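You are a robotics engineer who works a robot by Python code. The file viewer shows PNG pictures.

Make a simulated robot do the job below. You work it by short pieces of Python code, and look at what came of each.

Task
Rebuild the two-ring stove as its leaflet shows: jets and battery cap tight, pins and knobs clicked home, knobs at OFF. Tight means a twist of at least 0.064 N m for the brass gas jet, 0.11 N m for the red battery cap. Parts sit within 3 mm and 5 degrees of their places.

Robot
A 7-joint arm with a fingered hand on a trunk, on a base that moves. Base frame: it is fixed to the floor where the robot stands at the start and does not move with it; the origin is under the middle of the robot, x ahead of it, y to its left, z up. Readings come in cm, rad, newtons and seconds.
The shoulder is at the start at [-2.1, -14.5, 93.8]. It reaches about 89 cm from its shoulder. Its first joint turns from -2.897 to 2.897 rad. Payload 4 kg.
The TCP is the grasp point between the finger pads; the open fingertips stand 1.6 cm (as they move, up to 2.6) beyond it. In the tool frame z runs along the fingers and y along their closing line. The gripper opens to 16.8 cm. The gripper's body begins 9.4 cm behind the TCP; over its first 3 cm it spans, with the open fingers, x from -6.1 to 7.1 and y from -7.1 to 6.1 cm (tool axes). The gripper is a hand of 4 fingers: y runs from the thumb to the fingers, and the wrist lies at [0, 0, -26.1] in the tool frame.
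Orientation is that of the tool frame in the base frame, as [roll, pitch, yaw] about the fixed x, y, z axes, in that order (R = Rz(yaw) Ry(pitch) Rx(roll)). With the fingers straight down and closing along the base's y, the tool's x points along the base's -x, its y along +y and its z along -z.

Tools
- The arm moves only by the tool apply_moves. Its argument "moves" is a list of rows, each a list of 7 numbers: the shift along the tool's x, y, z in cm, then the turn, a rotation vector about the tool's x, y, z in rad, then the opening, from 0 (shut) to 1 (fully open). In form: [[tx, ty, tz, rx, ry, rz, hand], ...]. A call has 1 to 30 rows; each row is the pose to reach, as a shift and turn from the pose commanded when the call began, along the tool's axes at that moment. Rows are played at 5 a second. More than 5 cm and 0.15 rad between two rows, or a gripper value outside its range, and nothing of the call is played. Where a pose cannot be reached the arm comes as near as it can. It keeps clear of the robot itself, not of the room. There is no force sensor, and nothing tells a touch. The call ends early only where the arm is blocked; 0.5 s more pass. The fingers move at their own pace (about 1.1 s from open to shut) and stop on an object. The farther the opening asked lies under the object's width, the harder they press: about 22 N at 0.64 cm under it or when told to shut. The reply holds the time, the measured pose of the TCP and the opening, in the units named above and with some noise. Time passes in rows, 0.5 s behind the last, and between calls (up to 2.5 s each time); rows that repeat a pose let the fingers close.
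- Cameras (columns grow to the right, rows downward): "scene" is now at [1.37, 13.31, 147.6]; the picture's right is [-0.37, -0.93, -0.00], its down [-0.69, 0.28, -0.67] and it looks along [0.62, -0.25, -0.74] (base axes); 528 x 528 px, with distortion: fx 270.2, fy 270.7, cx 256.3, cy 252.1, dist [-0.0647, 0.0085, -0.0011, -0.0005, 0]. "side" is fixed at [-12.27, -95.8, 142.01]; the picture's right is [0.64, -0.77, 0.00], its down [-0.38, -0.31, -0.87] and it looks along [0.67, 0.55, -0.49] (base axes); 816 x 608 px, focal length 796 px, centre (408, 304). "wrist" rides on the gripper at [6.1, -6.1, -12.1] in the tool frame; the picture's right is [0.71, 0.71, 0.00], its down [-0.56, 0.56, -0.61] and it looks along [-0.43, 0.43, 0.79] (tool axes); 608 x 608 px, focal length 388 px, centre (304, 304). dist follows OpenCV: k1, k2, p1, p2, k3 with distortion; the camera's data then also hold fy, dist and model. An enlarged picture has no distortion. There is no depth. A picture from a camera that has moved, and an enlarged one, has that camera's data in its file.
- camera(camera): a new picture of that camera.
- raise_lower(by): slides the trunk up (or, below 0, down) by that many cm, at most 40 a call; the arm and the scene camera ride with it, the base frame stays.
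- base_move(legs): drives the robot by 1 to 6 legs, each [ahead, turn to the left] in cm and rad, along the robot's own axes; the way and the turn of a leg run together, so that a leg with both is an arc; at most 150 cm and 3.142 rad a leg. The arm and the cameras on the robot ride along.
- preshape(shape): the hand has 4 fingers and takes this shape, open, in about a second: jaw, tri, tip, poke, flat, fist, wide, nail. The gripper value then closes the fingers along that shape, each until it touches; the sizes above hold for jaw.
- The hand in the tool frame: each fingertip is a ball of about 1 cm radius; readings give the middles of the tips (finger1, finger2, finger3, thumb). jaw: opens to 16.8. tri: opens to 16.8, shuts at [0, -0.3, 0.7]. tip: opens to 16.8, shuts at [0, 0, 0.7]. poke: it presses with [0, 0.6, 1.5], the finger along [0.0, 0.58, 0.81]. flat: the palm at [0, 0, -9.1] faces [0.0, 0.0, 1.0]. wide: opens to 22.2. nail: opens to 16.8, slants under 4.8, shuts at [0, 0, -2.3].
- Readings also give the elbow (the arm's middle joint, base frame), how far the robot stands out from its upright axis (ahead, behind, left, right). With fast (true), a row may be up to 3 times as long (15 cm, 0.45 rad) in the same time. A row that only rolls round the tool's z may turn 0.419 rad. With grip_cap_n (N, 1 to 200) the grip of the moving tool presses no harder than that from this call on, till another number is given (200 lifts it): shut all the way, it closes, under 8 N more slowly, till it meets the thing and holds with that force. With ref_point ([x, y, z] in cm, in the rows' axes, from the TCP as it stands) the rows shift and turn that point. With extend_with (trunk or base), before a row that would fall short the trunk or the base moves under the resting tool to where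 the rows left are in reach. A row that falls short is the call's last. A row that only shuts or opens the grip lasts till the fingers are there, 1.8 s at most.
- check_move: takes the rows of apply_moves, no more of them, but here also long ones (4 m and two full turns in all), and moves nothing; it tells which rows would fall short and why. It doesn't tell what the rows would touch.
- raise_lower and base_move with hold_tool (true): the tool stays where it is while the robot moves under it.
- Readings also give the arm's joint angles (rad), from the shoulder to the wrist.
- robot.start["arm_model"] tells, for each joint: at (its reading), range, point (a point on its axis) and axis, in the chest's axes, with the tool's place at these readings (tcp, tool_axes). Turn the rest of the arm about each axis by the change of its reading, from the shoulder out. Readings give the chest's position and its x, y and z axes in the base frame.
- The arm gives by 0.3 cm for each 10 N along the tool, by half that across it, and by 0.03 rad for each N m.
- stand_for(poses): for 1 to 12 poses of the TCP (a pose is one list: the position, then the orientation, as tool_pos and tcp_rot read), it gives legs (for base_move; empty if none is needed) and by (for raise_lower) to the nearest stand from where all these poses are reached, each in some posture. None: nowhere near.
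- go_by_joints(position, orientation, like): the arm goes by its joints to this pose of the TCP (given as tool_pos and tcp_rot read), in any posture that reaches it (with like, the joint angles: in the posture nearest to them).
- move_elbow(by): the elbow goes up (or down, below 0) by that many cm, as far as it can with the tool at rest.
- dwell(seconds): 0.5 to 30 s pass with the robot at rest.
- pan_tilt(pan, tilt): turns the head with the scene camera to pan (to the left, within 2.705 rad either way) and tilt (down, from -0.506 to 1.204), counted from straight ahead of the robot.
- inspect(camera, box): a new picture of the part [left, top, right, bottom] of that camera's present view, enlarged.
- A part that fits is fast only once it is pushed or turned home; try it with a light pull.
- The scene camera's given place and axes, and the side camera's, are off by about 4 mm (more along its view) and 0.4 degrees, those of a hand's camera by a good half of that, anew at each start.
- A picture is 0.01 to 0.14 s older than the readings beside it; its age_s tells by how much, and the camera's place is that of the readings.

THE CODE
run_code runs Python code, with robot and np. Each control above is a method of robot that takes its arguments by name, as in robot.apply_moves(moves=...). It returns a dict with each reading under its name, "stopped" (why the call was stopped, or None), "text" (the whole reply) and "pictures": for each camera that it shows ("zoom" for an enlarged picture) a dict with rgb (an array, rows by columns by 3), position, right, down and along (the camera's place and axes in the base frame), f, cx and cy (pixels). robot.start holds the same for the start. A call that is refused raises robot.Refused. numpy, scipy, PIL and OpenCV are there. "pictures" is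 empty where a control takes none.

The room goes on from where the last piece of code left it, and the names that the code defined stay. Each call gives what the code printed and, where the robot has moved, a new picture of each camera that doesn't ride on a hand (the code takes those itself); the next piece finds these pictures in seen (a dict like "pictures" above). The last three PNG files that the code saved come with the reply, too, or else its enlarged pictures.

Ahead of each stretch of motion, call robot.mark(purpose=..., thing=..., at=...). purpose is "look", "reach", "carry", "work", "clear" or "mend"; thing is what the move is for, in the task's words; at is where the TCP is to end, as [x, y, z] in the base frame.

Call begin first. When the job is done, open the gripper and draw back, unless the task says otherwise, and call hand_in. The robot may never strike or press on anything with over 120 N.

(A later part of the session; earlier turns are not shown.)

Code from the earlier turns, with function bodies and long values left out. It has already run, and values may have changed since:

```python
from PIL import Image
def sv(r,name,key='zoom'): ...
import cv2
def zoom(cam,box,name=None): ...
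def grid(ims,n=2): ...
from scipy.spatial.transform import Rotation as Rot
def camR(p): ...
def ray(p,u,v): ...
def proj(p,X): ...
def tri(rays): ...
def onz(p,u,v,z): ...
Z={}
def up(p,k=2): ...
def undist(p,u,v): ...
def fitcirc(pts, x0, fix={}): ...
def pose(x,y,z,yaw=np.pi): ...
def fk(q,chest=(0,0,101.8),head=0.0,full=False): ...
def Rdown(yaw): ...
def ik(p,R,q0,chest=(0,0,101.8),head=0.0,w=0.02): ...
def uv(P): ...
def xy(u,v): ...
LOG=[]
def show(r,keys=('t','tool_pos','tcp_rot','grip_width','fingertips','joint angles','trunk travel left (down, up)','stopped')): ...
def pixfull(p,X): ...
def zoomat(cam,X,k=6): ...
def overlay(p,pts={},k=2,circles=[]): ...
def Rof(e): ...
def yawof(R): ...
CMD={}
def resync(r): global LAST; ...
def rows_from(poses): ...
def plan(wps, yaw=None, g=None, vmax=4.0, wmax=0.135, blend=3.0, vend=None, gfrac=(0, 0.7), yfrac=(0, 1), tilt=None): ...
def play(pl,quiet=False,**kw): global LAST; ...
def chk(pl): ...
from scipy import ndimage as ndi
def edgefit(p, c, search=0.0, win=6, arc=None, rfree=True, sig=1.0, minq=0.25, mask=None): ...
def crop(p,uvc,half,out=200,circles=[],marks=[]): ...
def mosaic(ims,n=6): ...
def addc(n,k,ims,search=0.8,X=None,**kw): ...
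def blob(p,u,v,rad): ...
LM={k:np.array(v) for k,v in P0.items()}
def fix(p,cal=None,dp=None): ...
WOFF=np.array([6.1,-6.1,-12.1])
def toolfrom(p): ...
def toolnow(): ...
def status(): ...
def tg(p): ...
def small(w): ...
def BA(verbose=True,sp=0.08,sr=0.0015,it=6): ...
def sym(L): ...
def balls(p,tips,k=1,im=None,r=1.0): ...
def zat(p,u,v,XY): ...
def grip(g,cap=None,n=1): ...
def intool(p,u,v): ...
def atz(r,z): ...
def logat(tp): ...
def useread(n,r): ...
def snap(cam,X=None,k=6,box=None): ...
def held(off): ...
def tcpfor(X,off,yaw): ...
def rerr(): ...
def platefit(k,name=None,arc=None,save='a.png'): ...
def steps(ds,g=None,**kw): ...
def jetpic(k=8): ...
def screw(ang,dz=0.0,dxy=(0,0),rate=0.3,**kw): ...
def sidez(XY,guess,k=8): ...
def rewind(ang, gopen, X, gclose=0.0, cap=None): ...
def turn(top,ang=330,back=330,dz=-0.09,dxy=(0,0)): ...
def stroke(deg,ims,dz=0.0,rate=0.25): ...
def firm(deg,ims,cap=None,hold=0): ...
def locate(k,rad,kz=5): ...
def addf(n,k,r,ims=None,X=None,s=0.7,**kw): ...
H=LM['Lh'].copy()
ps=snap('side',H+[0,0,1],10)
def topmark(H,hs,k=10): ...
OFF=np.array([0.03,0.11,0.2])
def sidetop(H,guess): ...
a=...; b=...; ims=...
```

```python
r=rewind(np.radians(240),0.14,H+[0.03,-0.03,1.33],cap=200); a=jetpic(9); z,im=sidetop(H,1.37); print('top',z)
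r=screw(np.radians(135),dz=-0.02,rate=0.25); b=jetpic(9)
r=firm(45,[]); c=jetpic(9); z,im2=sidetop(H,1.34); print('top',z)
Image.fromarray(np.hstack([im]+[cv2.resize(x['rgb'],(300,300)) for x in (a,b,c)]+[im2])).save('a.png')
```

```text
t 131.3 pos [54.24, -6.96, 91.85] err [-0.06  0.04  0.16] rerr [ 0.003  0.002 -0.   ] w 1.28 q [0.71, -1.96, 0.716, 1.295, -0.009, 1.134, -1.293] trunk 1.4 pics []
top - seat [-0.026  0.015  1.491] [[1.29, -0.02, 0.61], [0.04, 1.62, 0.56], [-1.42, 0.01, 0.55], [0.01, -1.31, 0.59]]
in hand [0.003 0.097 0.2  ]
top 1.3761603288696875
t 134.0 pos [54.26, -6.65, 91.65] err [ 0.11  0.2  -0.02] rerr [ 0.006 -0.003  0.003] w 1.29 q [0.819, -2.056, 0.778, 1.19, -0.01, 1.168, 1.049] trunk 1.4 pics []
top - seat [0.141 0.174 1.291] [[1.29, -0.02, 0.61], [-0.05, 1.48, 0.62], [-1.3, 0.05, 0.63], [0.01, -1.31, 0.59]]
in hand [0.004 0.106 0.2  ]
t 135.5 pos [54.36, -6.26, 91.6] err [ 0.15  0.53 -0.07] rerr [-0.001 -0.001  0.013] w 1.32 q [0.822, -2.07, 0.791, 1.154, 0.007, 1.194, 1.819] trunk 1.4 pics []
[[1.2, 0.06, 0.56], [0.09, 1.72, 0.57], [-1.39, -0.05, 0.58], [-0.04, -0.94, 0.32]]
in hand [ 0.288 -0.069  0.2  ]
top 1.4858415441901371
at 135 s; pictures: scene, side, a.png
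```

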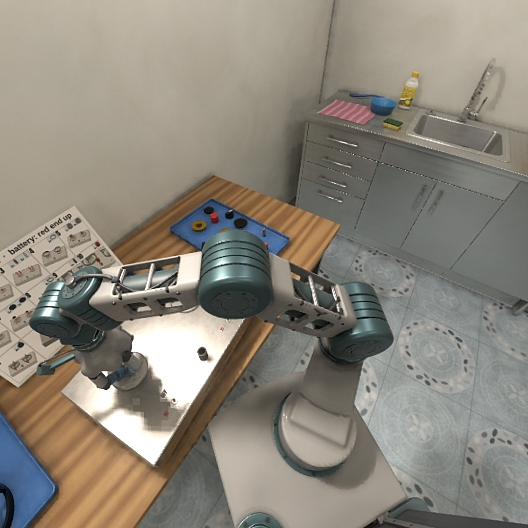

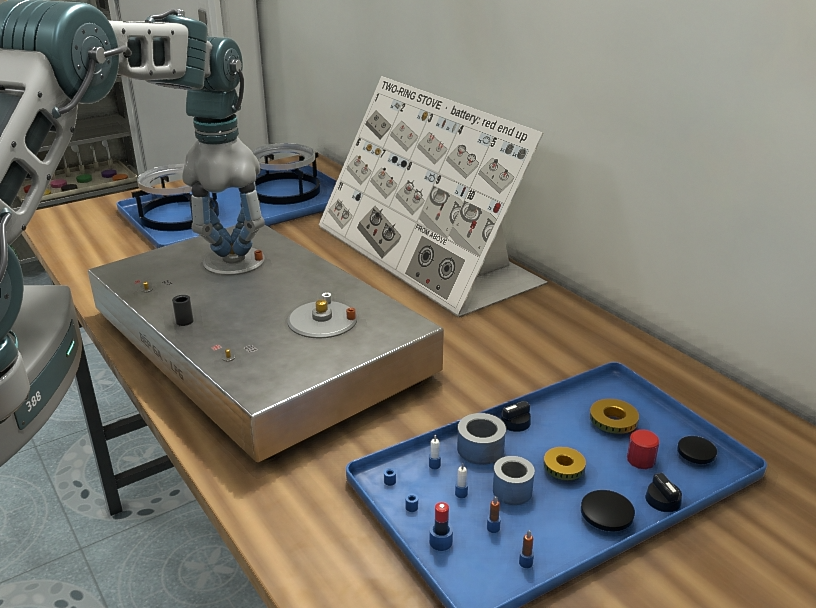

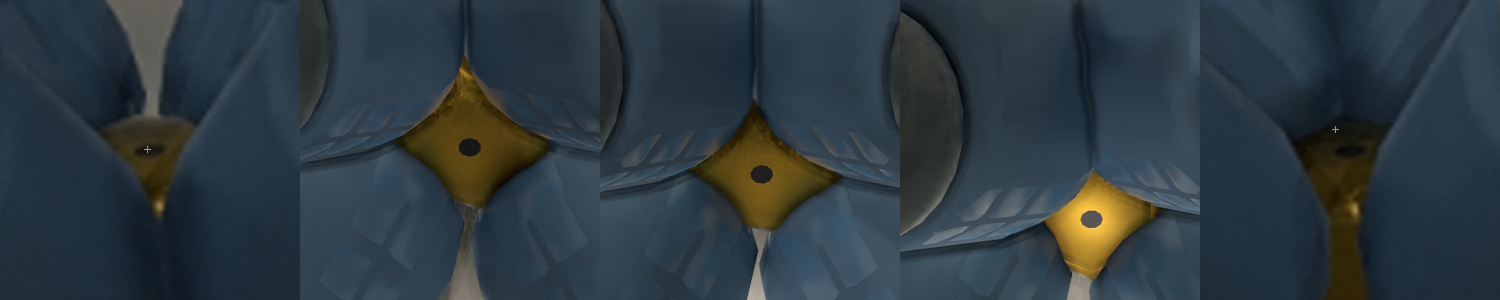

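```python
old={'w1':[('sa0',392,212),('sc_tray1',126,233),('s1_T',257.7,360.5)],'w2':[('sa0',556,379),('sc_tray1',217,230),('s1_T',320.3,305.7)],
'o1':[('sa1',487,108),('sc_tray1',316,227.5),('s1_T',384.7,250)],'o2':[('sa1',659,282),('sc_tray1',406.5,225),('s1_T',440,202)],
'bat':[('sa1',214,155),('sc_tray1',349,291.5),('s1_T',453,295)],'red':[('sa3',342,164),('sc_tray1',167,28),('s1_T',126,130.5)],'capB':[('sa3',182,469),('sc_tray1',286.5,141),('s1_T',291.5,176)],
'capS':[('sa3',571,209),('s1_T',93.5,101.5)],'k1mark':[('sa2',108,126),('sc_tray1',19.5,126),('s1_T',81.5,310)],'k2mark':[('sa3',455,379),('sc_tray1',278.5,60.5),('s1_T',230,106)]}
for k,o in old.items():
    X,e=tri([ray(fix(Z[n]),u,v) for n,u,v in o]); LM[k]=X; print(k,X,np.round(e,2))
pf=fix(Z['sa0']); X=LM['w1']; dn=(pf['position']-X)[:2]; dn/=np.linalg.norm(dn)
print('white: body top',zat(pf,391,246,X[:2]),'body bottom',zat(pf,389,353,X[:2]+0.48*dn),'width',52/np.linalg.norm(proj(pf,X+pf['right'])-proj(pf,X)))
pf=fix(Z['sa1']); X=LM['o2']; dn=(pf['position']-X)[:2]; dn/=np.linalg.norm(dn)
print('orange: body top',zat(pf,656,316,X[:2]),'body bottom',zat(pf,648,413,X[:2]+0.48*dn),'width',52/np.linalg.norm(proj(pf,X+pf['right'])-proj(pf,X)))
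p=snap('side',[41.5,-61,83],5); Image.fromarray(overlay(fix(p),LM,1.3)).save('a.png')
```

```text
w1 [ 44.596 -52.945  84.97 ] [0.02 0.08 0.09]
w2 [ 42.77  -58.125  84.966] [0.   0.07 0.07]
o1 [ 40.749 -63.768  84.953] [0.   0.06 0.06]
o2 [ 38.911 -68.961  84.941] [0.01 0.06 0.06]
bat [ 35.675 -60.712  85.54 ] [0.02 0.04 0.04]
red [ 60.708 -70.961  83.841] [0.04 0.07 0.07]
capB [ 49.825 -72.2    81.81 ] [0.02 0.05 0.04]
capS [ 65.445 -75.683  81.813] [0.02 0.02]
k1mark [ 56.636 -55.437  83.074] [0.02 0.05 0.05]
k2mark [ 55.665 -76.44   83.064] [0.04 0.05 0.02]
white: body top 84.16660282285629 body bottom 81.95514696744382 width 0.982582350712452
orange: body top 84.06068712920433 body bottom 81.96549818472195 width 0.9937053613033003
at 135 s; pictures: a.png
```

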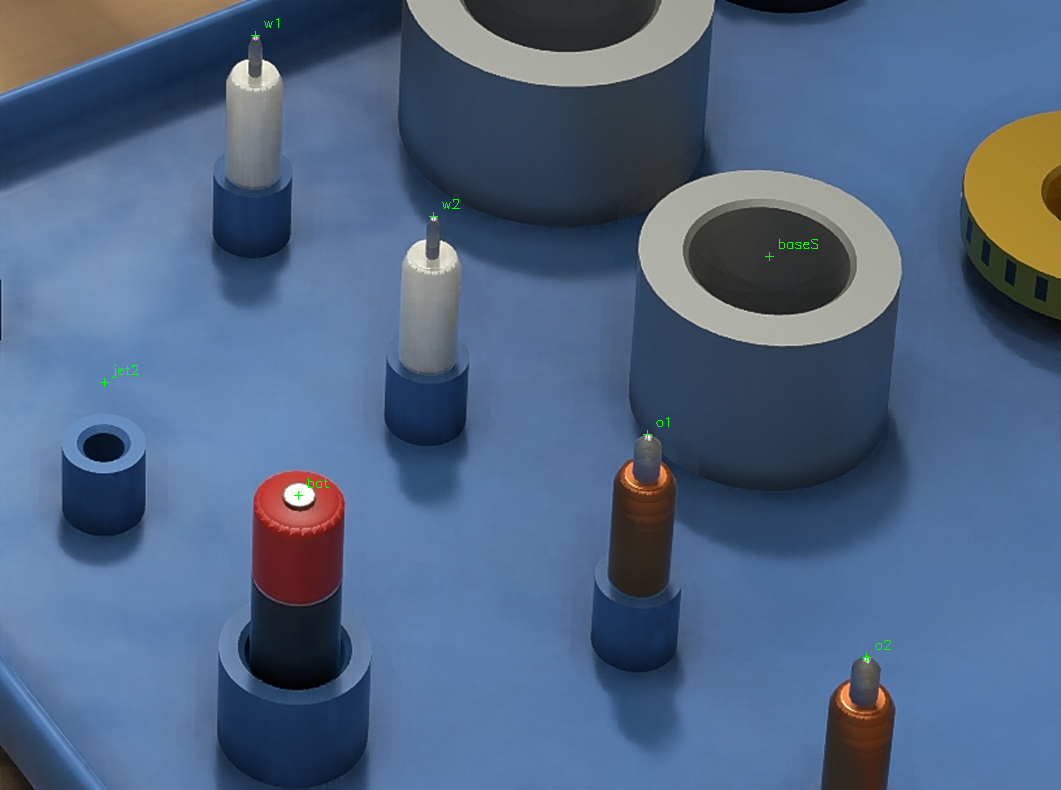

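```python
robot.mark(purpose='clear',thing='brass gas jet',at=[54.2,-6.8,97])
r=grip(0.15)
X=LM['w1']; y=np.radians(180)
robot.mark(purpose='reach',thing='white pin',at=[44.6,-52.9,86.4])
r=play(plan([CMD['p']+[0,0,6],[X[0],X[1]+3,96.5],[X[0],X[1],91],[X[0],X[1],86.4]],yaw=y,blend=4,yfrac=(0.03,0.95),wmax=0.148))
def cmdsnap(X,k=6):
    # wrist picture placed by the commanded position and the read orientation
    p=snap('wrist',X,k); p['tp']=CMD['p'].copy(); p['position']=p['tp']+p['tR']@WOFF; return p
def pinview(p,X,out=608):
    pf=fix(p); zs=X[2]-np.array([0,0.8,3.0]); im=overlay(pf,{'':X},1,[[X[0],X[1],X[2]-0.95,0.5],[X[0],X[1],X[2]-3.0,0.68]]); return im
p=cmdsnap(X-[0,0,1],6); Z['sd11']=snap('side',LM['Lh'],8)
Image.fromarray(np.hstack([pinview(p,X),Z['sd11']['rgb']])).save('a.png')
```

```text
t 136.8 pos [54.16, -6.69, 91.69] err [-0.05  0.1   0.02] rerr [-0.001 -0.002  0.001] w 2.6 q [0.829, -2.072, 0.789, 1.159, 0.007, 1.192, 1.824] trunk 1.4 pics []
tips [[2.25, 0.0, 0.66], [0.06, 2.19, 0.64], [-2.15, 0.01, 0.67], [0.02, -2.3, 0.64]]
t 142.3 pos [44.55, -53.1, 86.49] err [-0.05 -0.15  0.09] rerr [0.001 0.001 0.006] w 2.54 q [1.077, -1.314, 0.92, 1.121, -0.002, 1.105, -2.213] trunk 1.4 pics []
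at 142 s; pictures: scene, side, a.png
```

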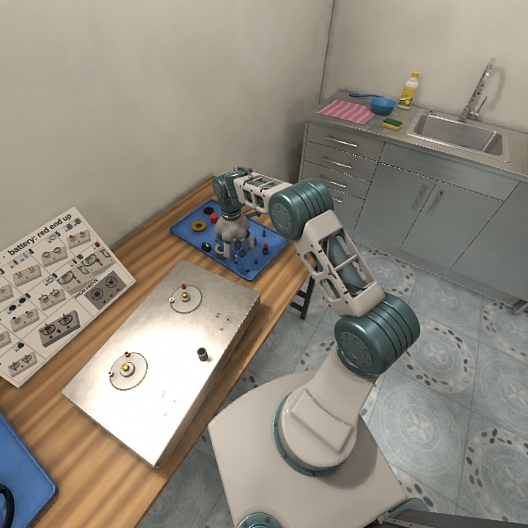

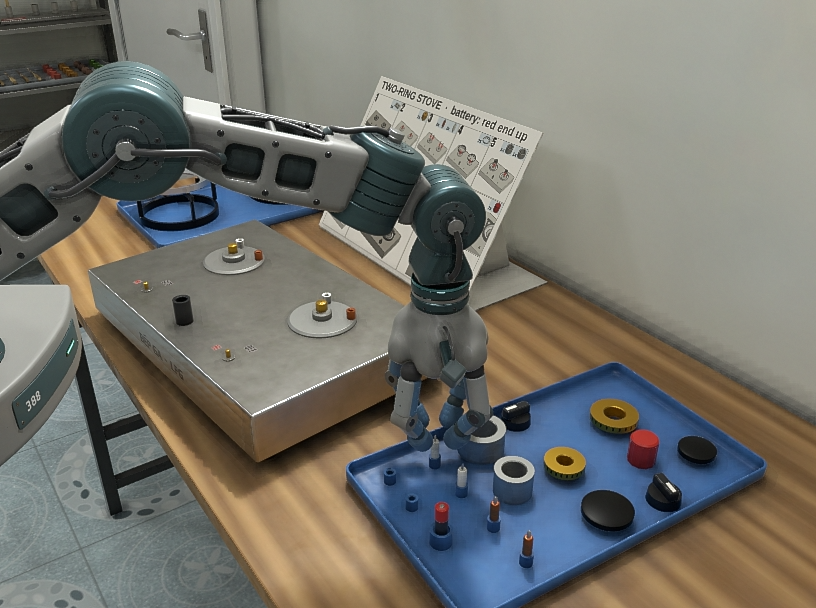

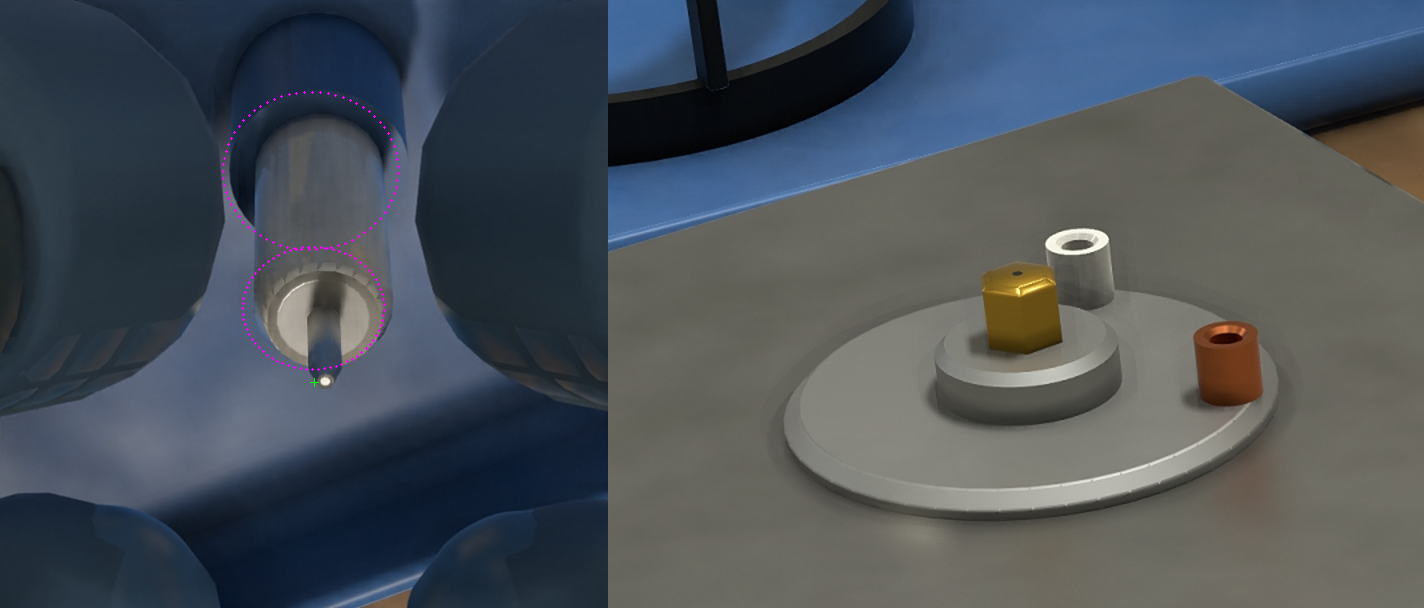

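```python
def needle(p,X,rad=18,kind='w'):
    # the needle's tip shows as a small highlight
    pf=fix(p); q0=proj(pf,X); g=ndi.gaussian_filter(p['rgb'].astype(float).min(2),2.0)-ndi.gaussian_filter(p['rgb'].astype(float).min(2),6.0)
    yy,xx=np.mgrid[0:g.shape[0],0:g.shape[1]]+0.5; g[np.hypot(xx-q0[0],yy-q0[1])>rad]=-1e3; i=np.unravel_index(g.argmax(),g.shape); return np.array([i[1]+0.5,i[0]+0.5])
q=needle(p,X); print(q,atz(intool(p,*q),CMD['p'][2]-X[2]))
r=play(plan([CMD['p']+[-0.02,-0.03,-2.45]],vmax=1.0))
p=cmdsnap(X-[0,0,0.5],6); q=needle(p,X,25); print(q,atz(intool(p,*q),CMD['p'][2]-X[2])); im0=pinview(p,X)
r=grip(0,12)
robot.mark(purpose='carry',thing='white pin',at=[44.6,-53.0,89])
r=play(plan([CMD['p']+[0,0,4.5]],vmax=1.3))
p=cmdsnap(CMD['p']+[0,0,0.5],6); Z['w12']=p; Z['sd12']=snap('side',CMD['p']-[0,0,1],8)
Image.fromarray(np.hstack([im0,p['rgb'],Z['sd12']['rgb'][:,150:666]])).save('a.png')
```

```text
[325.5 381.5] [0.053 0.045 1.43 ]
t 143.5 pos [44.58, -52.94, 84.03] err [0.   0.04 0.08] rerr [0.001 0.001 0.006] w 2.54 q [1.096, -1.337, 0.972, 1.108, -0.002, 1.063, -2.21] trunk 1.4 pics []
[343.5 360.5] [ 0.142 -0.041 -1.02 ]
t 144.8 pos [44.54, -52.96, 83.99] err [-0.04  0.02  0.04] rerr [0.001 0.001 0.005] w 0.36 q [1.096, -1.337, 0.972, 1.11, -0.002, 1.063, -2.21] trunk 1.4 pics []
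tips [[1.23, -0.09, 0.75], [0.03, 1.42, 0.6], [-1.06, -0.04, 0.75], [0.05, -1.03, 0.77]]
t 146.5 pos [44.64, -52.83, 88.43] err [ 0.06  0.15 -0.02] rerr [0.001 0.001 0.005] w 0.47 q [1.077, -1.316, 0.885, 1.108, -0.002, 1.15, -2.211] trunk 1.4 pics []
at 146 s; pictures: scene, side, a.png
```

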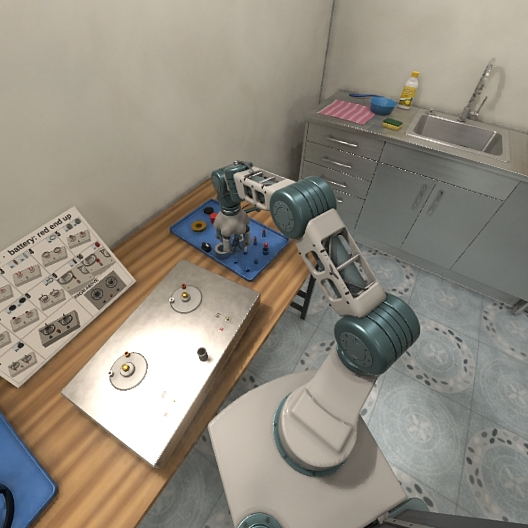

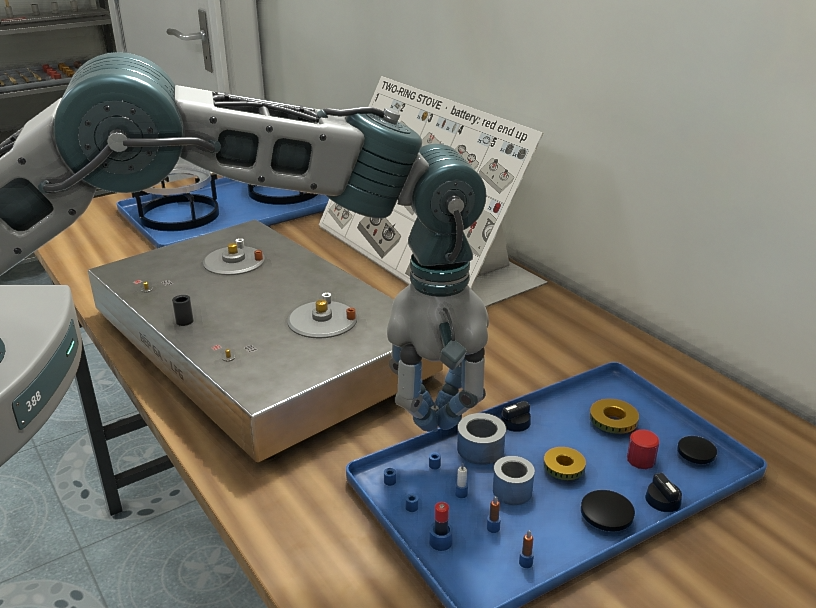

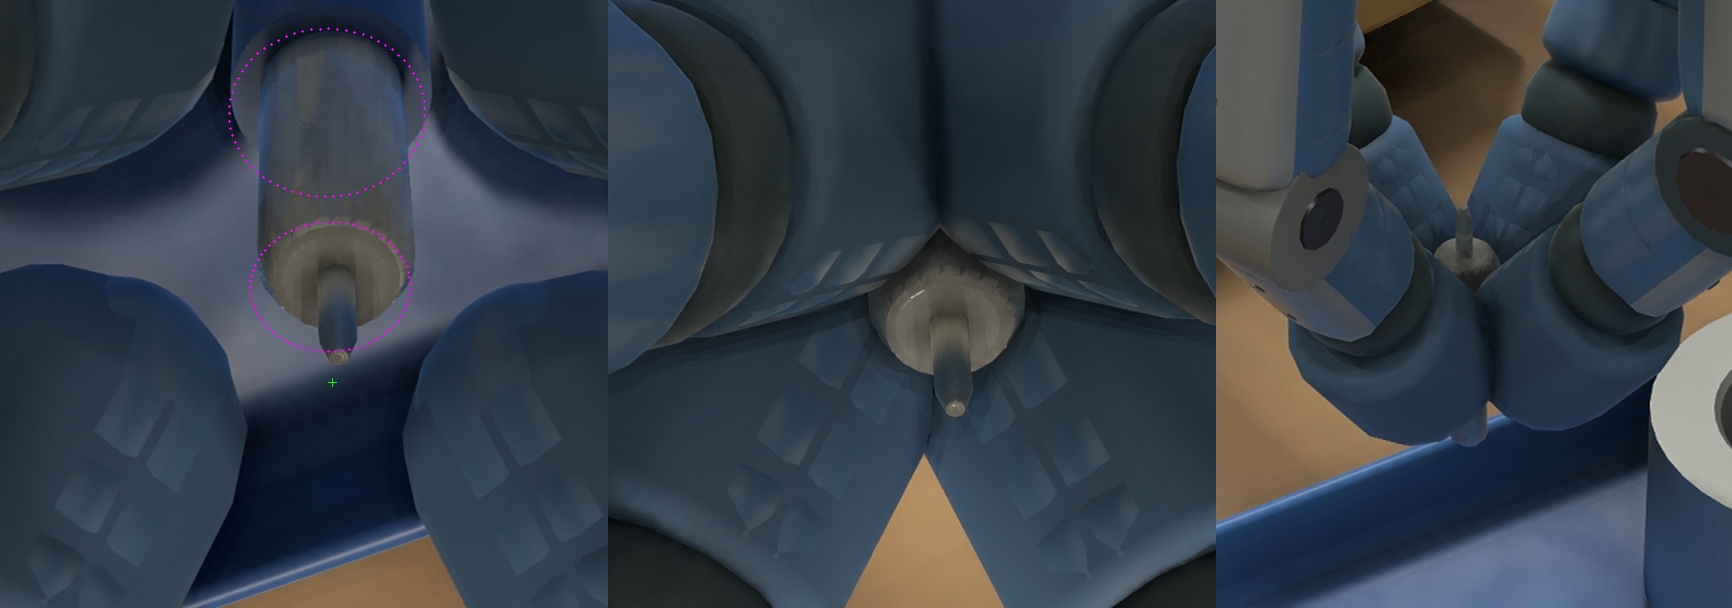

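```python
def sidelat(p,q,X):
    # how far right of the vertical through X the pixel lies, the right direction, and its height
    pf=fix(p); o,d=ray(pf,*q); rt=np.array([d[1],-d[0],0]); rt/=np.linalg.norm(rt); return np.dot(o-np.array(X),rt),rt,zat(pf,*q,np.array(X)[:2])
a=sidelat(Z['sd12'],(397,209),CMD['p']); b=sidelat(Z['sd12'],(403,446),CMD['p']); print(a,b)
LEAN=[(CMD['R'].T@a[1],(b[0]-a[0])/4.0)]; print(LEAN)
print('needle in tool',[atz(intool(Z['w12'],347,408),z) for z in(-1.0,-0.9,-0.8)])
S=LM['Rw']; y=np.radians(92)
robot.mark(purpose='carry',thing='white pin',at=[53.5,-27.3,94.2])
OFF=np.array([0,0.05,3.1])
T=tcpfor(S+[0,0,0.8],OFF,y)
r=play(plan([CMD['p']+[0,0,10],[T[0],T[1],98.5],T],yaw=y,blend=4,yfrac=(0.1,0.95)))
def pinlook(S,k):
    pw=snap('wrist',box=[130,90,490,450]); pz=snap('wrist',box=[264,270,364,370]); ps=snap('side',S+[0,0,2.3],9)
    for p in (pw,pz): p['tp']=CMD['p'].copy(); p['position']=p['tp']+p['tR']@WOFF
    C=LM[k+'p']; pts={'S':S,'jet':LM[k+'h']+[0,0,1.34]}
    Image.fromarray(np.hstack([overlay(fix(pw),pts,1,[[*C,4.25]]),pz['rgb'],overlay(fix(ps),{'S':S},1)[:,208:608]])).save('a.png'); return pw,pz,ps
pw,pz,ps=pinlook(S,'R')
```

```text
(np.float64(-0.16133688598040408), array([ 0.604, -0.797,  0.   ]), np.float64(89.63046296653035)) (np.float64(-0.0025381186994977156), array([ 0.602, -0.798,  0.   ]), np.float64(85.50086125573247))
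[(array([-0.604, -0.797, -0.   ]), np.float64(0.03969969182022659))]
needle in tool [array([ 0.021,  0.248, -1.   ]), array([-0.033,  0.307, -0.9  ]), array([-0.087,  0.367, -0.8  ])]
t 150.0 pos [53.62, -27.15, 94.35] err [0.19 0.14 0.09] rerr [-0.001 -0.004  0.004] w 0.48 q [0.944, -1.749, 0.675, 1.269, -0.002, 1.192, -0.108] trunk 1.4 pics []
at 150 s; pictures: scene, side, a.png
```

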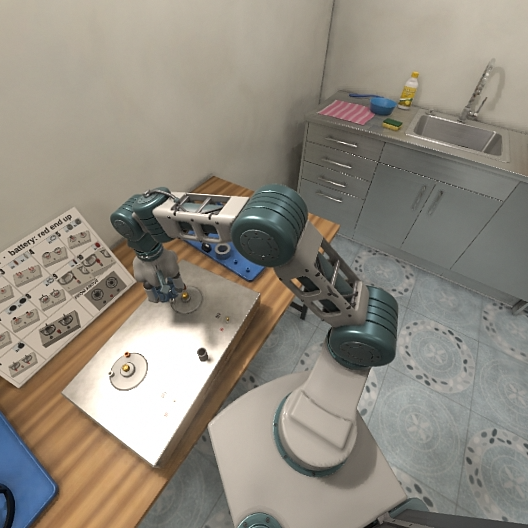

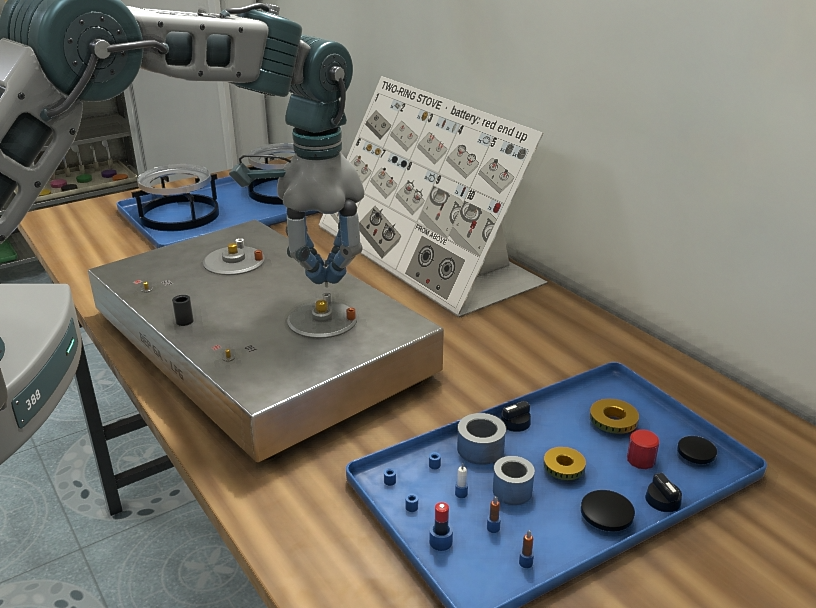

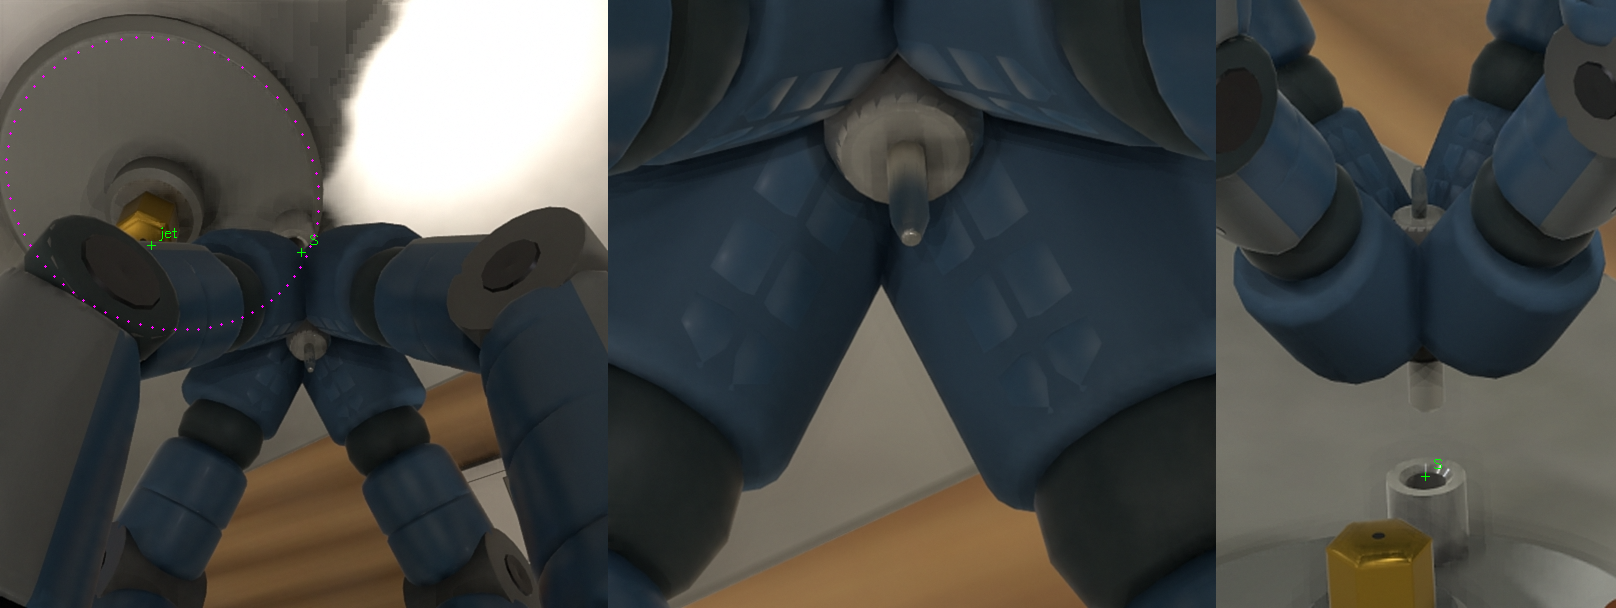

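```python
def rimfit(pw,k):
    pf=fix(pw); C=LM[k+'p']; d=pf['position'][:2]-C[:2]; az=np.arctan2(d[1],d[0])
    c,q,e,f=edgefit(pf,[*C,4.25],search=0.3,win=3,arc=(az-1.3,az+1.3),rfree=False); print('rim off',c[:2]-C[:2],round(e,2),round(f,2)); return c[:2]-C[:2]
def pinsolve(S,k,pw,pz,ps,qn_side,qt_side,qn_wrist,lean0):
    a=sidelat(ps,qn_side,S); b=sidelat(ps,qt_side,S); rt=b[1]
    leans=[lean0,(CMD['R'].T@rt,(b[0]-a[0])/4.0)]
    A=np.array([l[0][:2] for l in leans]); lt=np.linalg.solve(A,[l[1] for l in leans]); lw=CMD['R']@np.r_[lt,0]
    off=rimfit(pw,k); pf=fix(pz); o,d=ray(pf,*qn_wrist); o=o-np.r_[off,0]
    wr=np.array([d[1],-d[0],0]); wr/=np.linalg.norm(wr)
    n=np.linalg.solve(np.array([rt[:2],wr[:2]]),[a[0],np.dot(o-S,wr)]); tip=n+4.0*lw[:2]
    zn=zat(fix(ps),*qn_side,S[:2]+n); zw=zat({**pf,'position':o},*qn_wrist,S[:2]+n)
    print('needle-socket',n,'tip-socket',tip,'lean(world)',lw[:2],'needle z over socket',zn-S[2],'by wrist',zw-S[2],'needle tool z',CMD['p'][2]-zn)
    return tip,lw,zn-S[2]
tip,lw,zn=pinsolve(S,'R',pw,pz,ps,(410,168),(418.5,412),(303,236),LEAN[0])
```

```text
rim off [-0.213  0.309] 0.49 0.54
needle-socket [ 0.13  -0.066] tip-socket [-0.028 -0.124] lean(world) [-0.039 -0.014] needle z over socket 5.170035610365375 by wrist 5.32629930009513 needle tool z -1.2700356103653831
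at 150 s; pictures: none, as the robot has not moved
```

```python
# outer rim of the plate from the side picture
pf=fix(Z['sb1'])
for zz in (-0.2,-0.25,-0.3,-0.4): print(zz,edgefit(pf,[*LM['Rp'][:2],LM['Rp'][2]+zz,4.5],win=3,arc=np.radians([140,320]))[0])
pq=snap('wrist',box=[120,90,340,310]); pq['tp']=CMD['p'].copy(); pq['position']=pq['tp']+pq['tR']@WOFF
C=LM['Rp']; Hh=LM['Rh']
Image.fromarray(overlay(fix(pq),{'S':S,'jet':Hh+[0,0,1.34]},1.7,[[*C,4.25],[C[0],C[1],C[2]-0.25,4.5],[*S,0.6],[Hh[0],Hh[1],Hh[2]-0.25,1.3]])).save('a.png')
```

```text
-0.2 [ 50.275 -29.826  88.936   4.368]
numpy/_core/fromnumeric.py:3860: RuntimeWarning: Mean of empty slice.
  return _methods._mean(a, axis=axis, dtype=dtype,
numpy/_core/_methods.py:144: RuntimeWarning: invalid value encountered in scalar divide
  ret = ret.dtype.type(ret / rcount)
-0.25 [ 50.343 -29.504  88.886   4.5  ]
-0.3 [ 50.365 -29.48   88.836   4.591]
-0.4 [ 50.481 -29.357  88.736   4.598]
at 150 s; pictures: a.png
```

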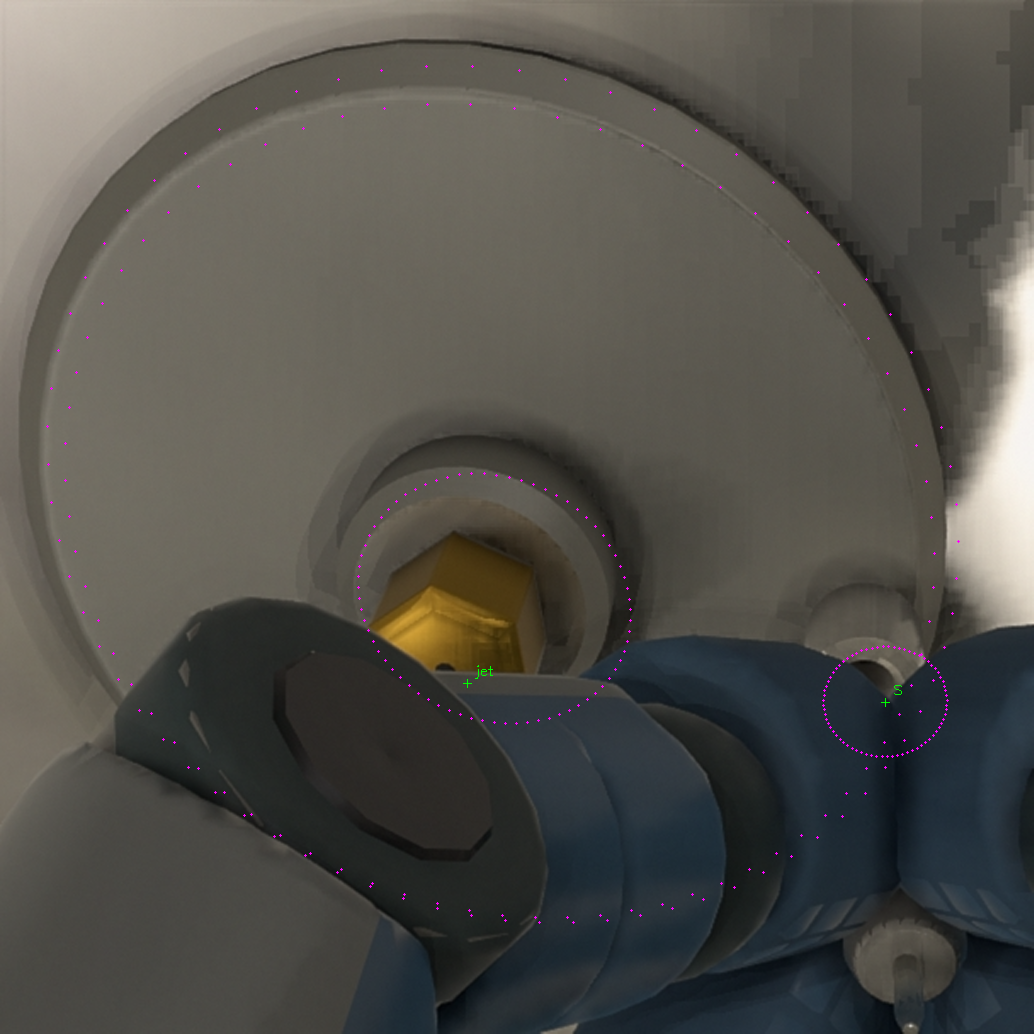

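```python
def multifit(p,circs,search=0.4,arcs=None):
    # shift (dx,dy) that lays the given circles on edges
    pf=fix(p); im=ndi.gaussian_filter(p['rgb'].astype(float),(1,1,0)); gx=np.stack([ndi.sobel(im[...,k],1) for k in range(3)],-1); gy=np.stack([ndi.sobel(im[...,k],0) for k in range(3)],-1)
    P=[];N=[]
    for i,c in enumerate(circs):
        a=arcs[i] if arcs and arcs[i] is not None else (0,2*np.pi); th=np.linspace(a[0],a[1],int(40+20*c[3]))
        X=np.c_[c[0]+c[3]*np.cos(th),c[1]+c[3]*np.sin(th),c[2]+0*th]; X2=np.c_[c[0]+c[3]*np.cos(th+1e-3),c[1]+c[3]*np.sin(th+1e-3),c[2]+0*th]
        t=proj(pf,X2)-proj(pf,X); t/=np.linalg.norm(t,axis=1)[:,None]; P.append(X);N.append(np.c_[t[:,1],-t[:,0]])
    P=np.vstack(P);N=np.vstack(N); c0=np.zeros(2)
    for rng,st in((search,0.025),(0.03,0.005)):
        g=np.arange(-rng,rng+1e-9,st); D=np.stack(np.meshgrid(g,g),-1).reshape(-1,2)+c0
        q=proj(pf,P[None]+np.c_[D,0*D[:,0]][:,None]); co=[q[...,1]-0.5,q[...,0]-0.5]
        v=np.sqrt(sum((ndi.map_coordinates(gx[...,k],co,order=1)*N[:,0]+ndi.map_coordinates(gy[...,k],co,order=1)*N[:,1])**2 for k in range(3)))
        s=np.sqrt(v).mean(1); c0=D[s.argmax()]
    return c0
def rimfit(pw,k,show=None):
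    pf=fix(pw); C=LM[k+'p']; d=pf['position'][:2]-C[:2]; az=np.arctan2(d[1],d[0]); a=(az-1.5,az+1.5)
    cs=[[*C,4.25],[C[0],C[1],C[2]-0.3,4.6]]; off=multifit(pw,cs,arcs=[a,a]); print('rim off',off)
    if show: Image.fromarray(overlay(pf,{},1.3,[[c[0]+off[0],c[1]+off[1],c[2],c[3]] for c in cs])).save(show)
    return off
rimfit(pq,'R','a.png'); print('read err',rerr())
tip,lw,zn=pinsolve(S,'R',pw,pz,ps,(410,168),(418.5,412),(303,236),LEAN[0])
```

```text
rim off [-0.19 -0.1 ]
read err [0.186 0.137 0.094]
rim off [-0.2 -0.1]
needle-socket [0.342 0.155] tip-socket [0.185 0.097] lean(world) [-0.039 -0.014] needle z over socket 5.019026391151527 by wrist 4.961259538081492 needle tool z -1.119026391151536
at 150 s; pictures: a.png
```

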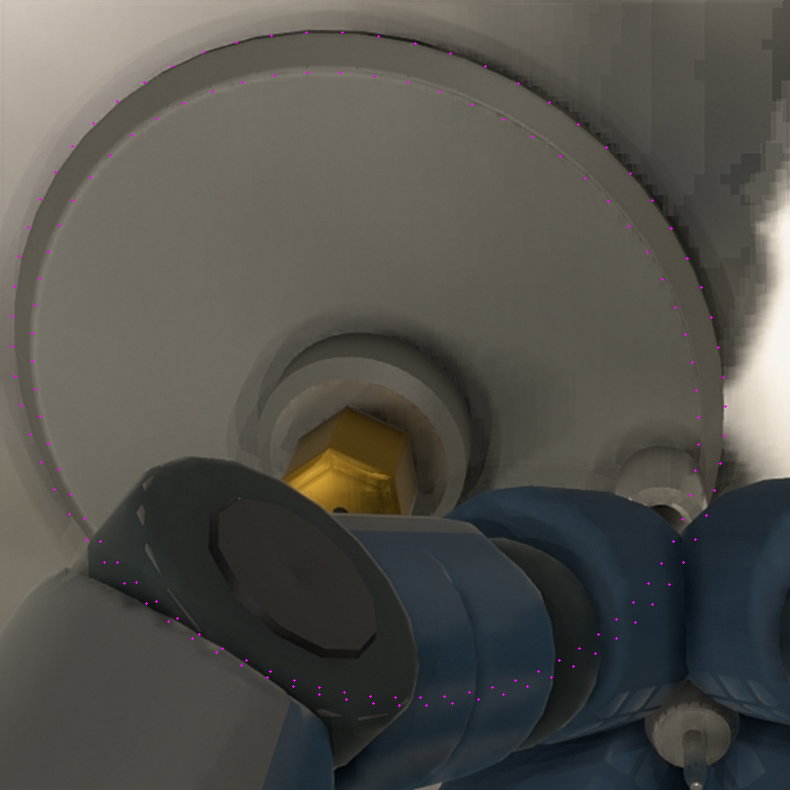

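```python
robot.mark(purpose='work',thing='white pin',at=[53.4,-27.3,92.2])
r=steps([[-tip[0],-tip[1],-0.3],[-tip[0],-tip[1],-0.7]])
pw,pz,ps=pinlook(S,'R'); rimfit(pw,'R')
Image.fromarray(crop(ps,proj(fix(ps),S+[0,0,0.3]),70,500,marks=[proj(fix(ps),S),proj(fix(ps),S+[0,0,0.8])])).save('a.png')
```

```text
t 150.8 pos [53.17, -27.32, 93.64] err [-0.08  0.06  0.08] rerr [-0.001 -0.004  0.004] w 0.48 q [0.96, -1.761, 0.679, 1.292, -0.002, 1.168, -0.113] trunk 1.4 pics []
rim off [ 0.03 -0.04]
at 151 s; pictures: scene, side, a.png
```

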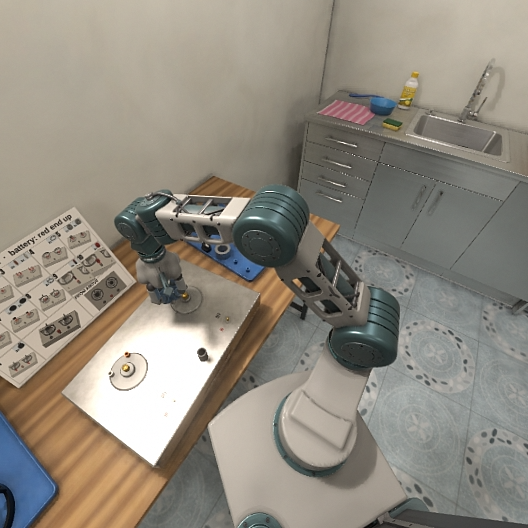

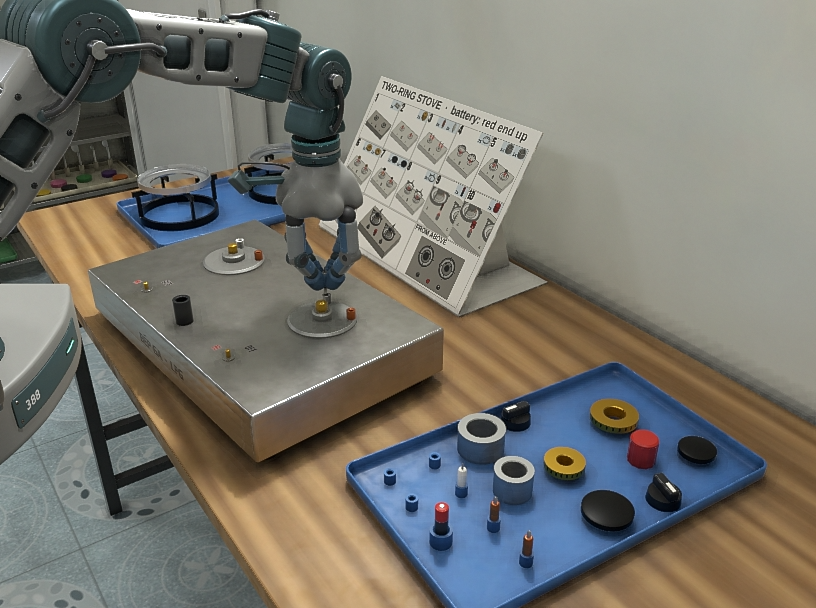

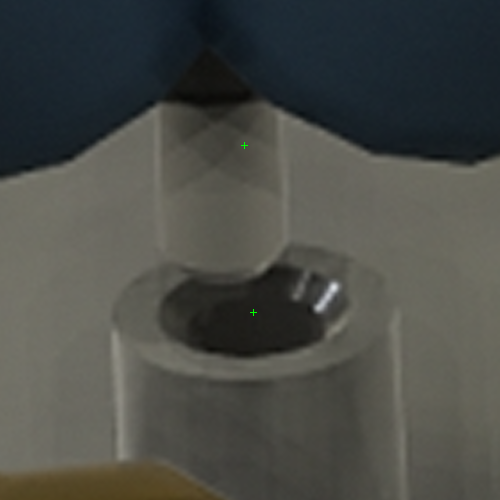

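```python
prev=None
for t,c,y,r in LOG:
    ch=np.array(r['chest axes']).T; pp,RR=fk(r['joint angles'],(0,0,0)); p1=ch@pp+r['chest position']
    C=Rot.from_euler('z',-0.876).as_matrix(); p2=C@pp+[6.75,-3.17,109.03]
    d=c-prev if prev is not None else c*0; prev=c
    print('%5.1f'%t,'move',np.round(d,1),'read-cmd',np.round(r['tool_pos']-c,2),'fk-cmd',np.round(p2-c,2),'chest',r['chest position'])
```

```text
16.2 move [ 0. -0.  0.] read-cmd [ 0.14 -0.1  -0.04] fk-cmd [ 0.2  -0.07 -1.6 ] chest [6.7, -3.08, 110.55]
 17.4 move [ 0.1  0.6 -5.8] read-cmd [-0.06 -0.1  -0.02] fk-cmd [ 0.04 -0.05 -1.58] chest [6.7, -3.07, 110.55]
 19.8 move [ 0.5 -0.1 -2.6] read-cmd [ 0.07 -0.06  0.05] fk-cmd [ 0.11 -0.06 -1.78] chest [6.77, -3.19, 110.81]
 21.3 move [0. 0. 0.] read-cmd [ 0.07 -0.06  0.04] fk-cmd [ 0.08  0.02 -1.89] chest [6.77, -3.18, 110.81]
 23.0 move [0.  0.  4.5] read-cmd [-0.02 -0.11  0.04] fk-cmd [ 0.07 -0.11 -0.13] chest [6.77, -3.12, 109.17]
 25.7 move [11.1 21.1  5.5] read-cmd [-0.14  0.03  0.05] fk-cmd [-0.17  0.    0.05] chest [6.63, -3.24, 108.92]
 28.2 move [ 0.3  0.  -1.1] read-cmd [0.04 0.07 0.12] fk-cmd [ 0.08 -0.03  0.16] chest [6.63, -3.24, 108.92]
 29.5 move [-0.2 -0.  -0.7] read-cmd [0.01 0.11 0.32] fk-cmd [ 0.11  0.03 -0.02] chest [6.68, -3.13, 109.25]
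 31.8 move [-0.2  0.  -0. ] read-cmd [-0.03  0.13  0.13] fk-cmd [0.12 0.02 0.14] chest [6.69, -3.14, 109.05]
 34.6 move [ 0.3 -0.  -0.2] read-cmd [-0.12  0.03  0.26] fk-cmd [-0.03  0.04  0.1 ] chest [6.71, -3.19, 109.04]
 39.9 move [0.  0.  0.2] read-cmd [0.12 0.07 0.09] fk-cmd [ 0.12 -0.03 -0.22] chest [6.75, -3.17, 109.29]
 44.4 move [ 0.   0.1 -0.2] read-cmd [ 0.02 -0.01 -0.1 ] fk-cmd [ 0.16 -0.05 -0.3 ] chest [6.73, -3.11, 109.45]
 50.1 move [-0.  -0.1  0.1] read-cmd [ 0.08  0.03 -0.04] fk-cmd [ 0.04 -0.11 -0.27] chest [6.7, -3.16, 109.19]
 55.4 move [ 0.   0.1 -0.1] read-cmd [-0.02  0.12 -0.09] fk-cmd [ 0.02  0.02 -0.12] chest [6.8, -3.22, 109.06]
 61.3 move [ 0.  -0.1  0.1] read-cmd [-0.01  0.08  0.09] fk-cmd [0.03 0.14 0.08] chest [6.67, -3.19, 108.9]
 65.8 move [ 0.   0.1 -0.1] read-cmd [ 0.04  0.05 -0.04] fk-cmd [-0.06 -0.03 -0.36] chest [6.76, -3.19, 109.38]
 71.4 move [-0.  -0.1 -0.1] read-cmd [-0.06  0.05 -0.01] fk-cmd [ 0.06  0.01 -0.22] chest [6.67, -3.11, 109.31]
 74.2 move [-0.3  0.  -0. ] read-cmd [-0.05  0.17  0.03] fk-cmd [0.03 0.1  0.09] chest [6.72, -3.04, 108.84]
 76.1 move [0.  0.1 0. ] read-cmd [0.06 0.17 0.09] fk-cmd [ 0.15  0.23 -0.15] chest [6.6, -3.17, 109.14]
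 77.1 move [0. 0. 0.] read-cmd [-0.06  0.12 -0.14] fk-cmd [-0.01  0.   -0.2 ] chest [6.6, -3.21, 109.14]
 81.9 move [-12.6 -25.8  -5.2] read-cmd [ 0.02 -0.06 -0.07] fk-cmd [ 0.14 -0.1   0.07] chest [6.67, -3.14, 108.91]
 83.2 move [ 0.   0.  -2.9] read-cmd [ 0.09  0.13 -0.02] fk-cmd [0.14 0.02 0.17] chest [6.67, -3.13, 108.91]
 84.5 move [0. 0. 0.] read-cmd [0.07 0.1  0.01] fk-cmd [ 0.07 -0.06  0.17] chest [6.66, -3.13, 108.91]
 88.8 move [16.7 48.4  9.7] read-cmd [-0.21 -0.14 -0.13] fk-cmd [ 0.03 -0.11 -0.17] chest [6.8, -3.23, 109.03]
 89.5 move [ 0.   0.1 -0.6] read-cmd [0.14 0.   0.08] fk-cmd [ 0.07  0.   -0.06] chest [6.81, -3.23, 109.03]
 90.3 move [-0.4 -0.1 -0.7] read-cmd [-0.01  0.04  0.43] fk-cmd [ 0.05 -0.06  0.2 ] chest [6.78, -3.22, 109.04]
 91.1 move [ 0.1 -0.   0.6] read-cmd [0.14 0.15 0.19] fk-cmd [0.08 0.15 0.09] chest [6.81, -3.22, 109.02]
 92.8 move [ 0.2 -0.  -0.8] read-cmd [0.02 0.04 0.23] fk-cmd [0.13 0.05 0.28] chest [6.77, -3.2, 109.03]
 97.1 move [-0.1  0.  -0. ] read-cmd [-0.01  0.17  0.25] fk-cmd [ 0.09  0.06 -0.07] chest [6.76, -3.13, 109.28]
102.4 move [ 0.1 -0.1  0.3] read-cmd [-0.1   0.2  -0.05] fk-cmd [ 0.01  0.05 -0.31] chest [6.77, -3.15, 109.24]
106.8 move [-0.   0.  -0.1] read-cmd [-0.02  0.16 -0.06] fk-cmd [ 0.04  0.08 -0.26] chest [6.74, -3.11, 109.27]
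112.4 move [ 0. -0.  0.] read-cmd [0.02 0.05 0.01] fk-cmd [ 0.16  0.04 -0.1 ] chest [6.75, -3.1, 109.27]
116.9 move [-0.   0.  -0.1] read-cmd [0.   0.11 0.04] fk-cmd [ 0.06  0.04 -0.05] chest [6.77, -2.98, 109.11]
122.3 move [ 0. -0. -0.] read-cmd [-0.12 -0.07  0.2 ] fk-cmd [ 0.05 -0.06  0.11] chest [6.75, -3.25, 109.0]
126.8 move [-0.   0.  -0.1] read-cmd [ 0.1  -0.04  0.04] fk-cmd [ 0.14 -0.05 -0.17] chest [6.61, -3.12, 109.25]
131.3 move [-0.  -0.2 -0.1] read-cmd [-0.06  0.04  0.16] fk-cmd [ 0.01  0.05 -0.27] chest [6.61, -3.12, 109.3]
134.0 move [-0.1  0.2 -0. ] read-cmd [ 0.11  0.2  -0.02] fk-cmd [ 0.1   0.04 -0.33] chest [6.72, -3.06, 109.41]
135.5 move [0.1 0.1 0. ] read-cmd [ 0.15  0.53 -0.07] fk-cmd [0.19 0.32 0.04] chest [6.74, -3.08, 108.94]
136.8 move [0. 0. 0.] read-cmd [-0.05  0.1   0.02] fk-cmd [ 0.08  0.08 -0.  ] chest [6.78, -3.09, 109.09]
142.3 move [ -9.6 -46.2  -5.3] read-cmd [-0.05 -0.15  0.09] fk-cmd [ 0.04 -0.09 -0.2 ] chest [6.77, -3.08, 109.2]
143.5 move [-0.  -0.  -2.5] read-cmd [0.   0.04 0.08] fk-cmd [ 0.15  0.03 -0.01] chest [6.78, -3.09, 109.18]
144.8 move [0. 0. 0.] read-cmd [-0.04  0.02  0.04] fk-cmd [ 0.09  0.08 -0.07] chest [6.79, -3.1, 109.17]
146.5 move [0.  0.  4.5] read-cmd [ 0.06  0.15 -0.02] fk-cmd [ 0.15 -0.01 -0.13] chest [6.79, -3.09, 109.18]
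150.0 move [ 8.9 25.7  5.8] read-cmd [0.19 0.14 0.09] fk-cmd [ 0.28  0.09 -0.18] chest [6.66, -3.04, 109.39]
150.8 move [-0.2 -0.1 -0.7] read-cmd [-0.08  0.06  0.08] fk-cmd [-0.01  0.09 -0.31] chest [6.64, -3.05, 109.39]
at 151 s; pictures: none, as the robot has not moved
```

```python
d=[0.21,0.05]
r=steps([[d[0],d[1],-0.02],[d[0],d[1],-0.15],[d[0],d[1],-0.4],[d[0],d[1],-0.65],[d[0],d[1],-0.9]])
def seatpic(S,hs=(3.0,),k=9):
    ps=snap('side',S+[0,0,1.5],k); pf=fix(ps); return crop(ps,proj(pf,S+[0,0,1.6]),170,500,marks=[proj(pf,S+[0.3,-0.3,h]) for h in hs])
Image.fromarray(seatpic(S)).save('a.png')
```

```text
t 152.2 pos [53.43, -27.21, 92.78] err [-0.03  0.12  0.12] rerr [-0.001 -0.004  0.004] w 0.48 q [0.955, -1.756, 0.693, 1.292, -0.002, 1.152, -0.113] trunk 1.4 pics []
at 152 s; pictures: scene, side, a.png
```

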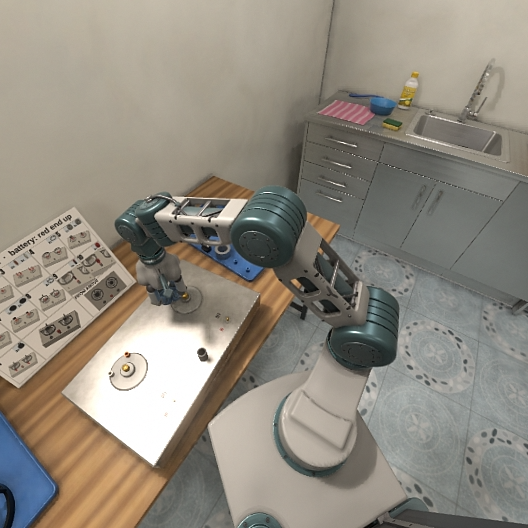

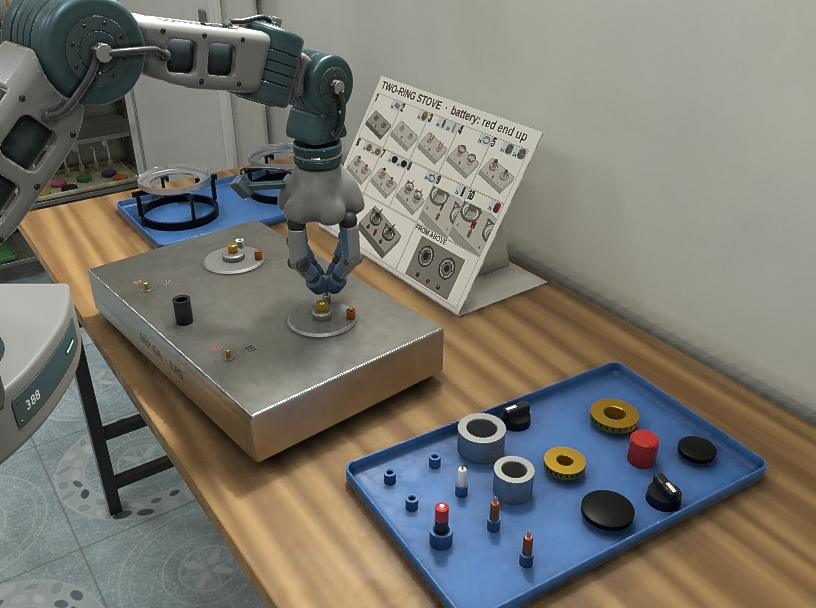

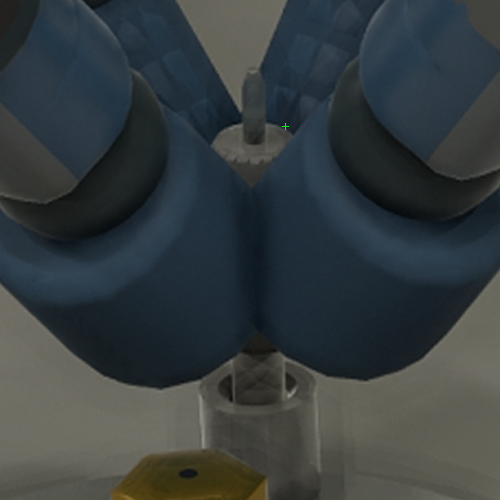

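```python
r=steps([[0,0,0],[0,0,-0.3],[0,0,-0.6],[0,0,-0.9],[0,0,-1.25]],grip_cap_n=200); print(r['fingertips'])
Image.fromarray(seatpic(S)).save('a.png')
```

```text
t 153.4 pos [53.45, -27.3, 92.2] err [-0.01  0.03  0.79] rerr [ 0.    -0.007  0.006] w 0.57 q [0.956, -1.756, 0.705, 1.3, -0.003, 1.129, -0.115] trunk 1.4 pics []
[[1.14, 0.04, 0.63], [0.04, 1.38, 0.65], [-1.04, -0.01, 0.6], [-0.04, -0.89, 0.6]]
at 153 s; pictures: scene, side, a.png
```

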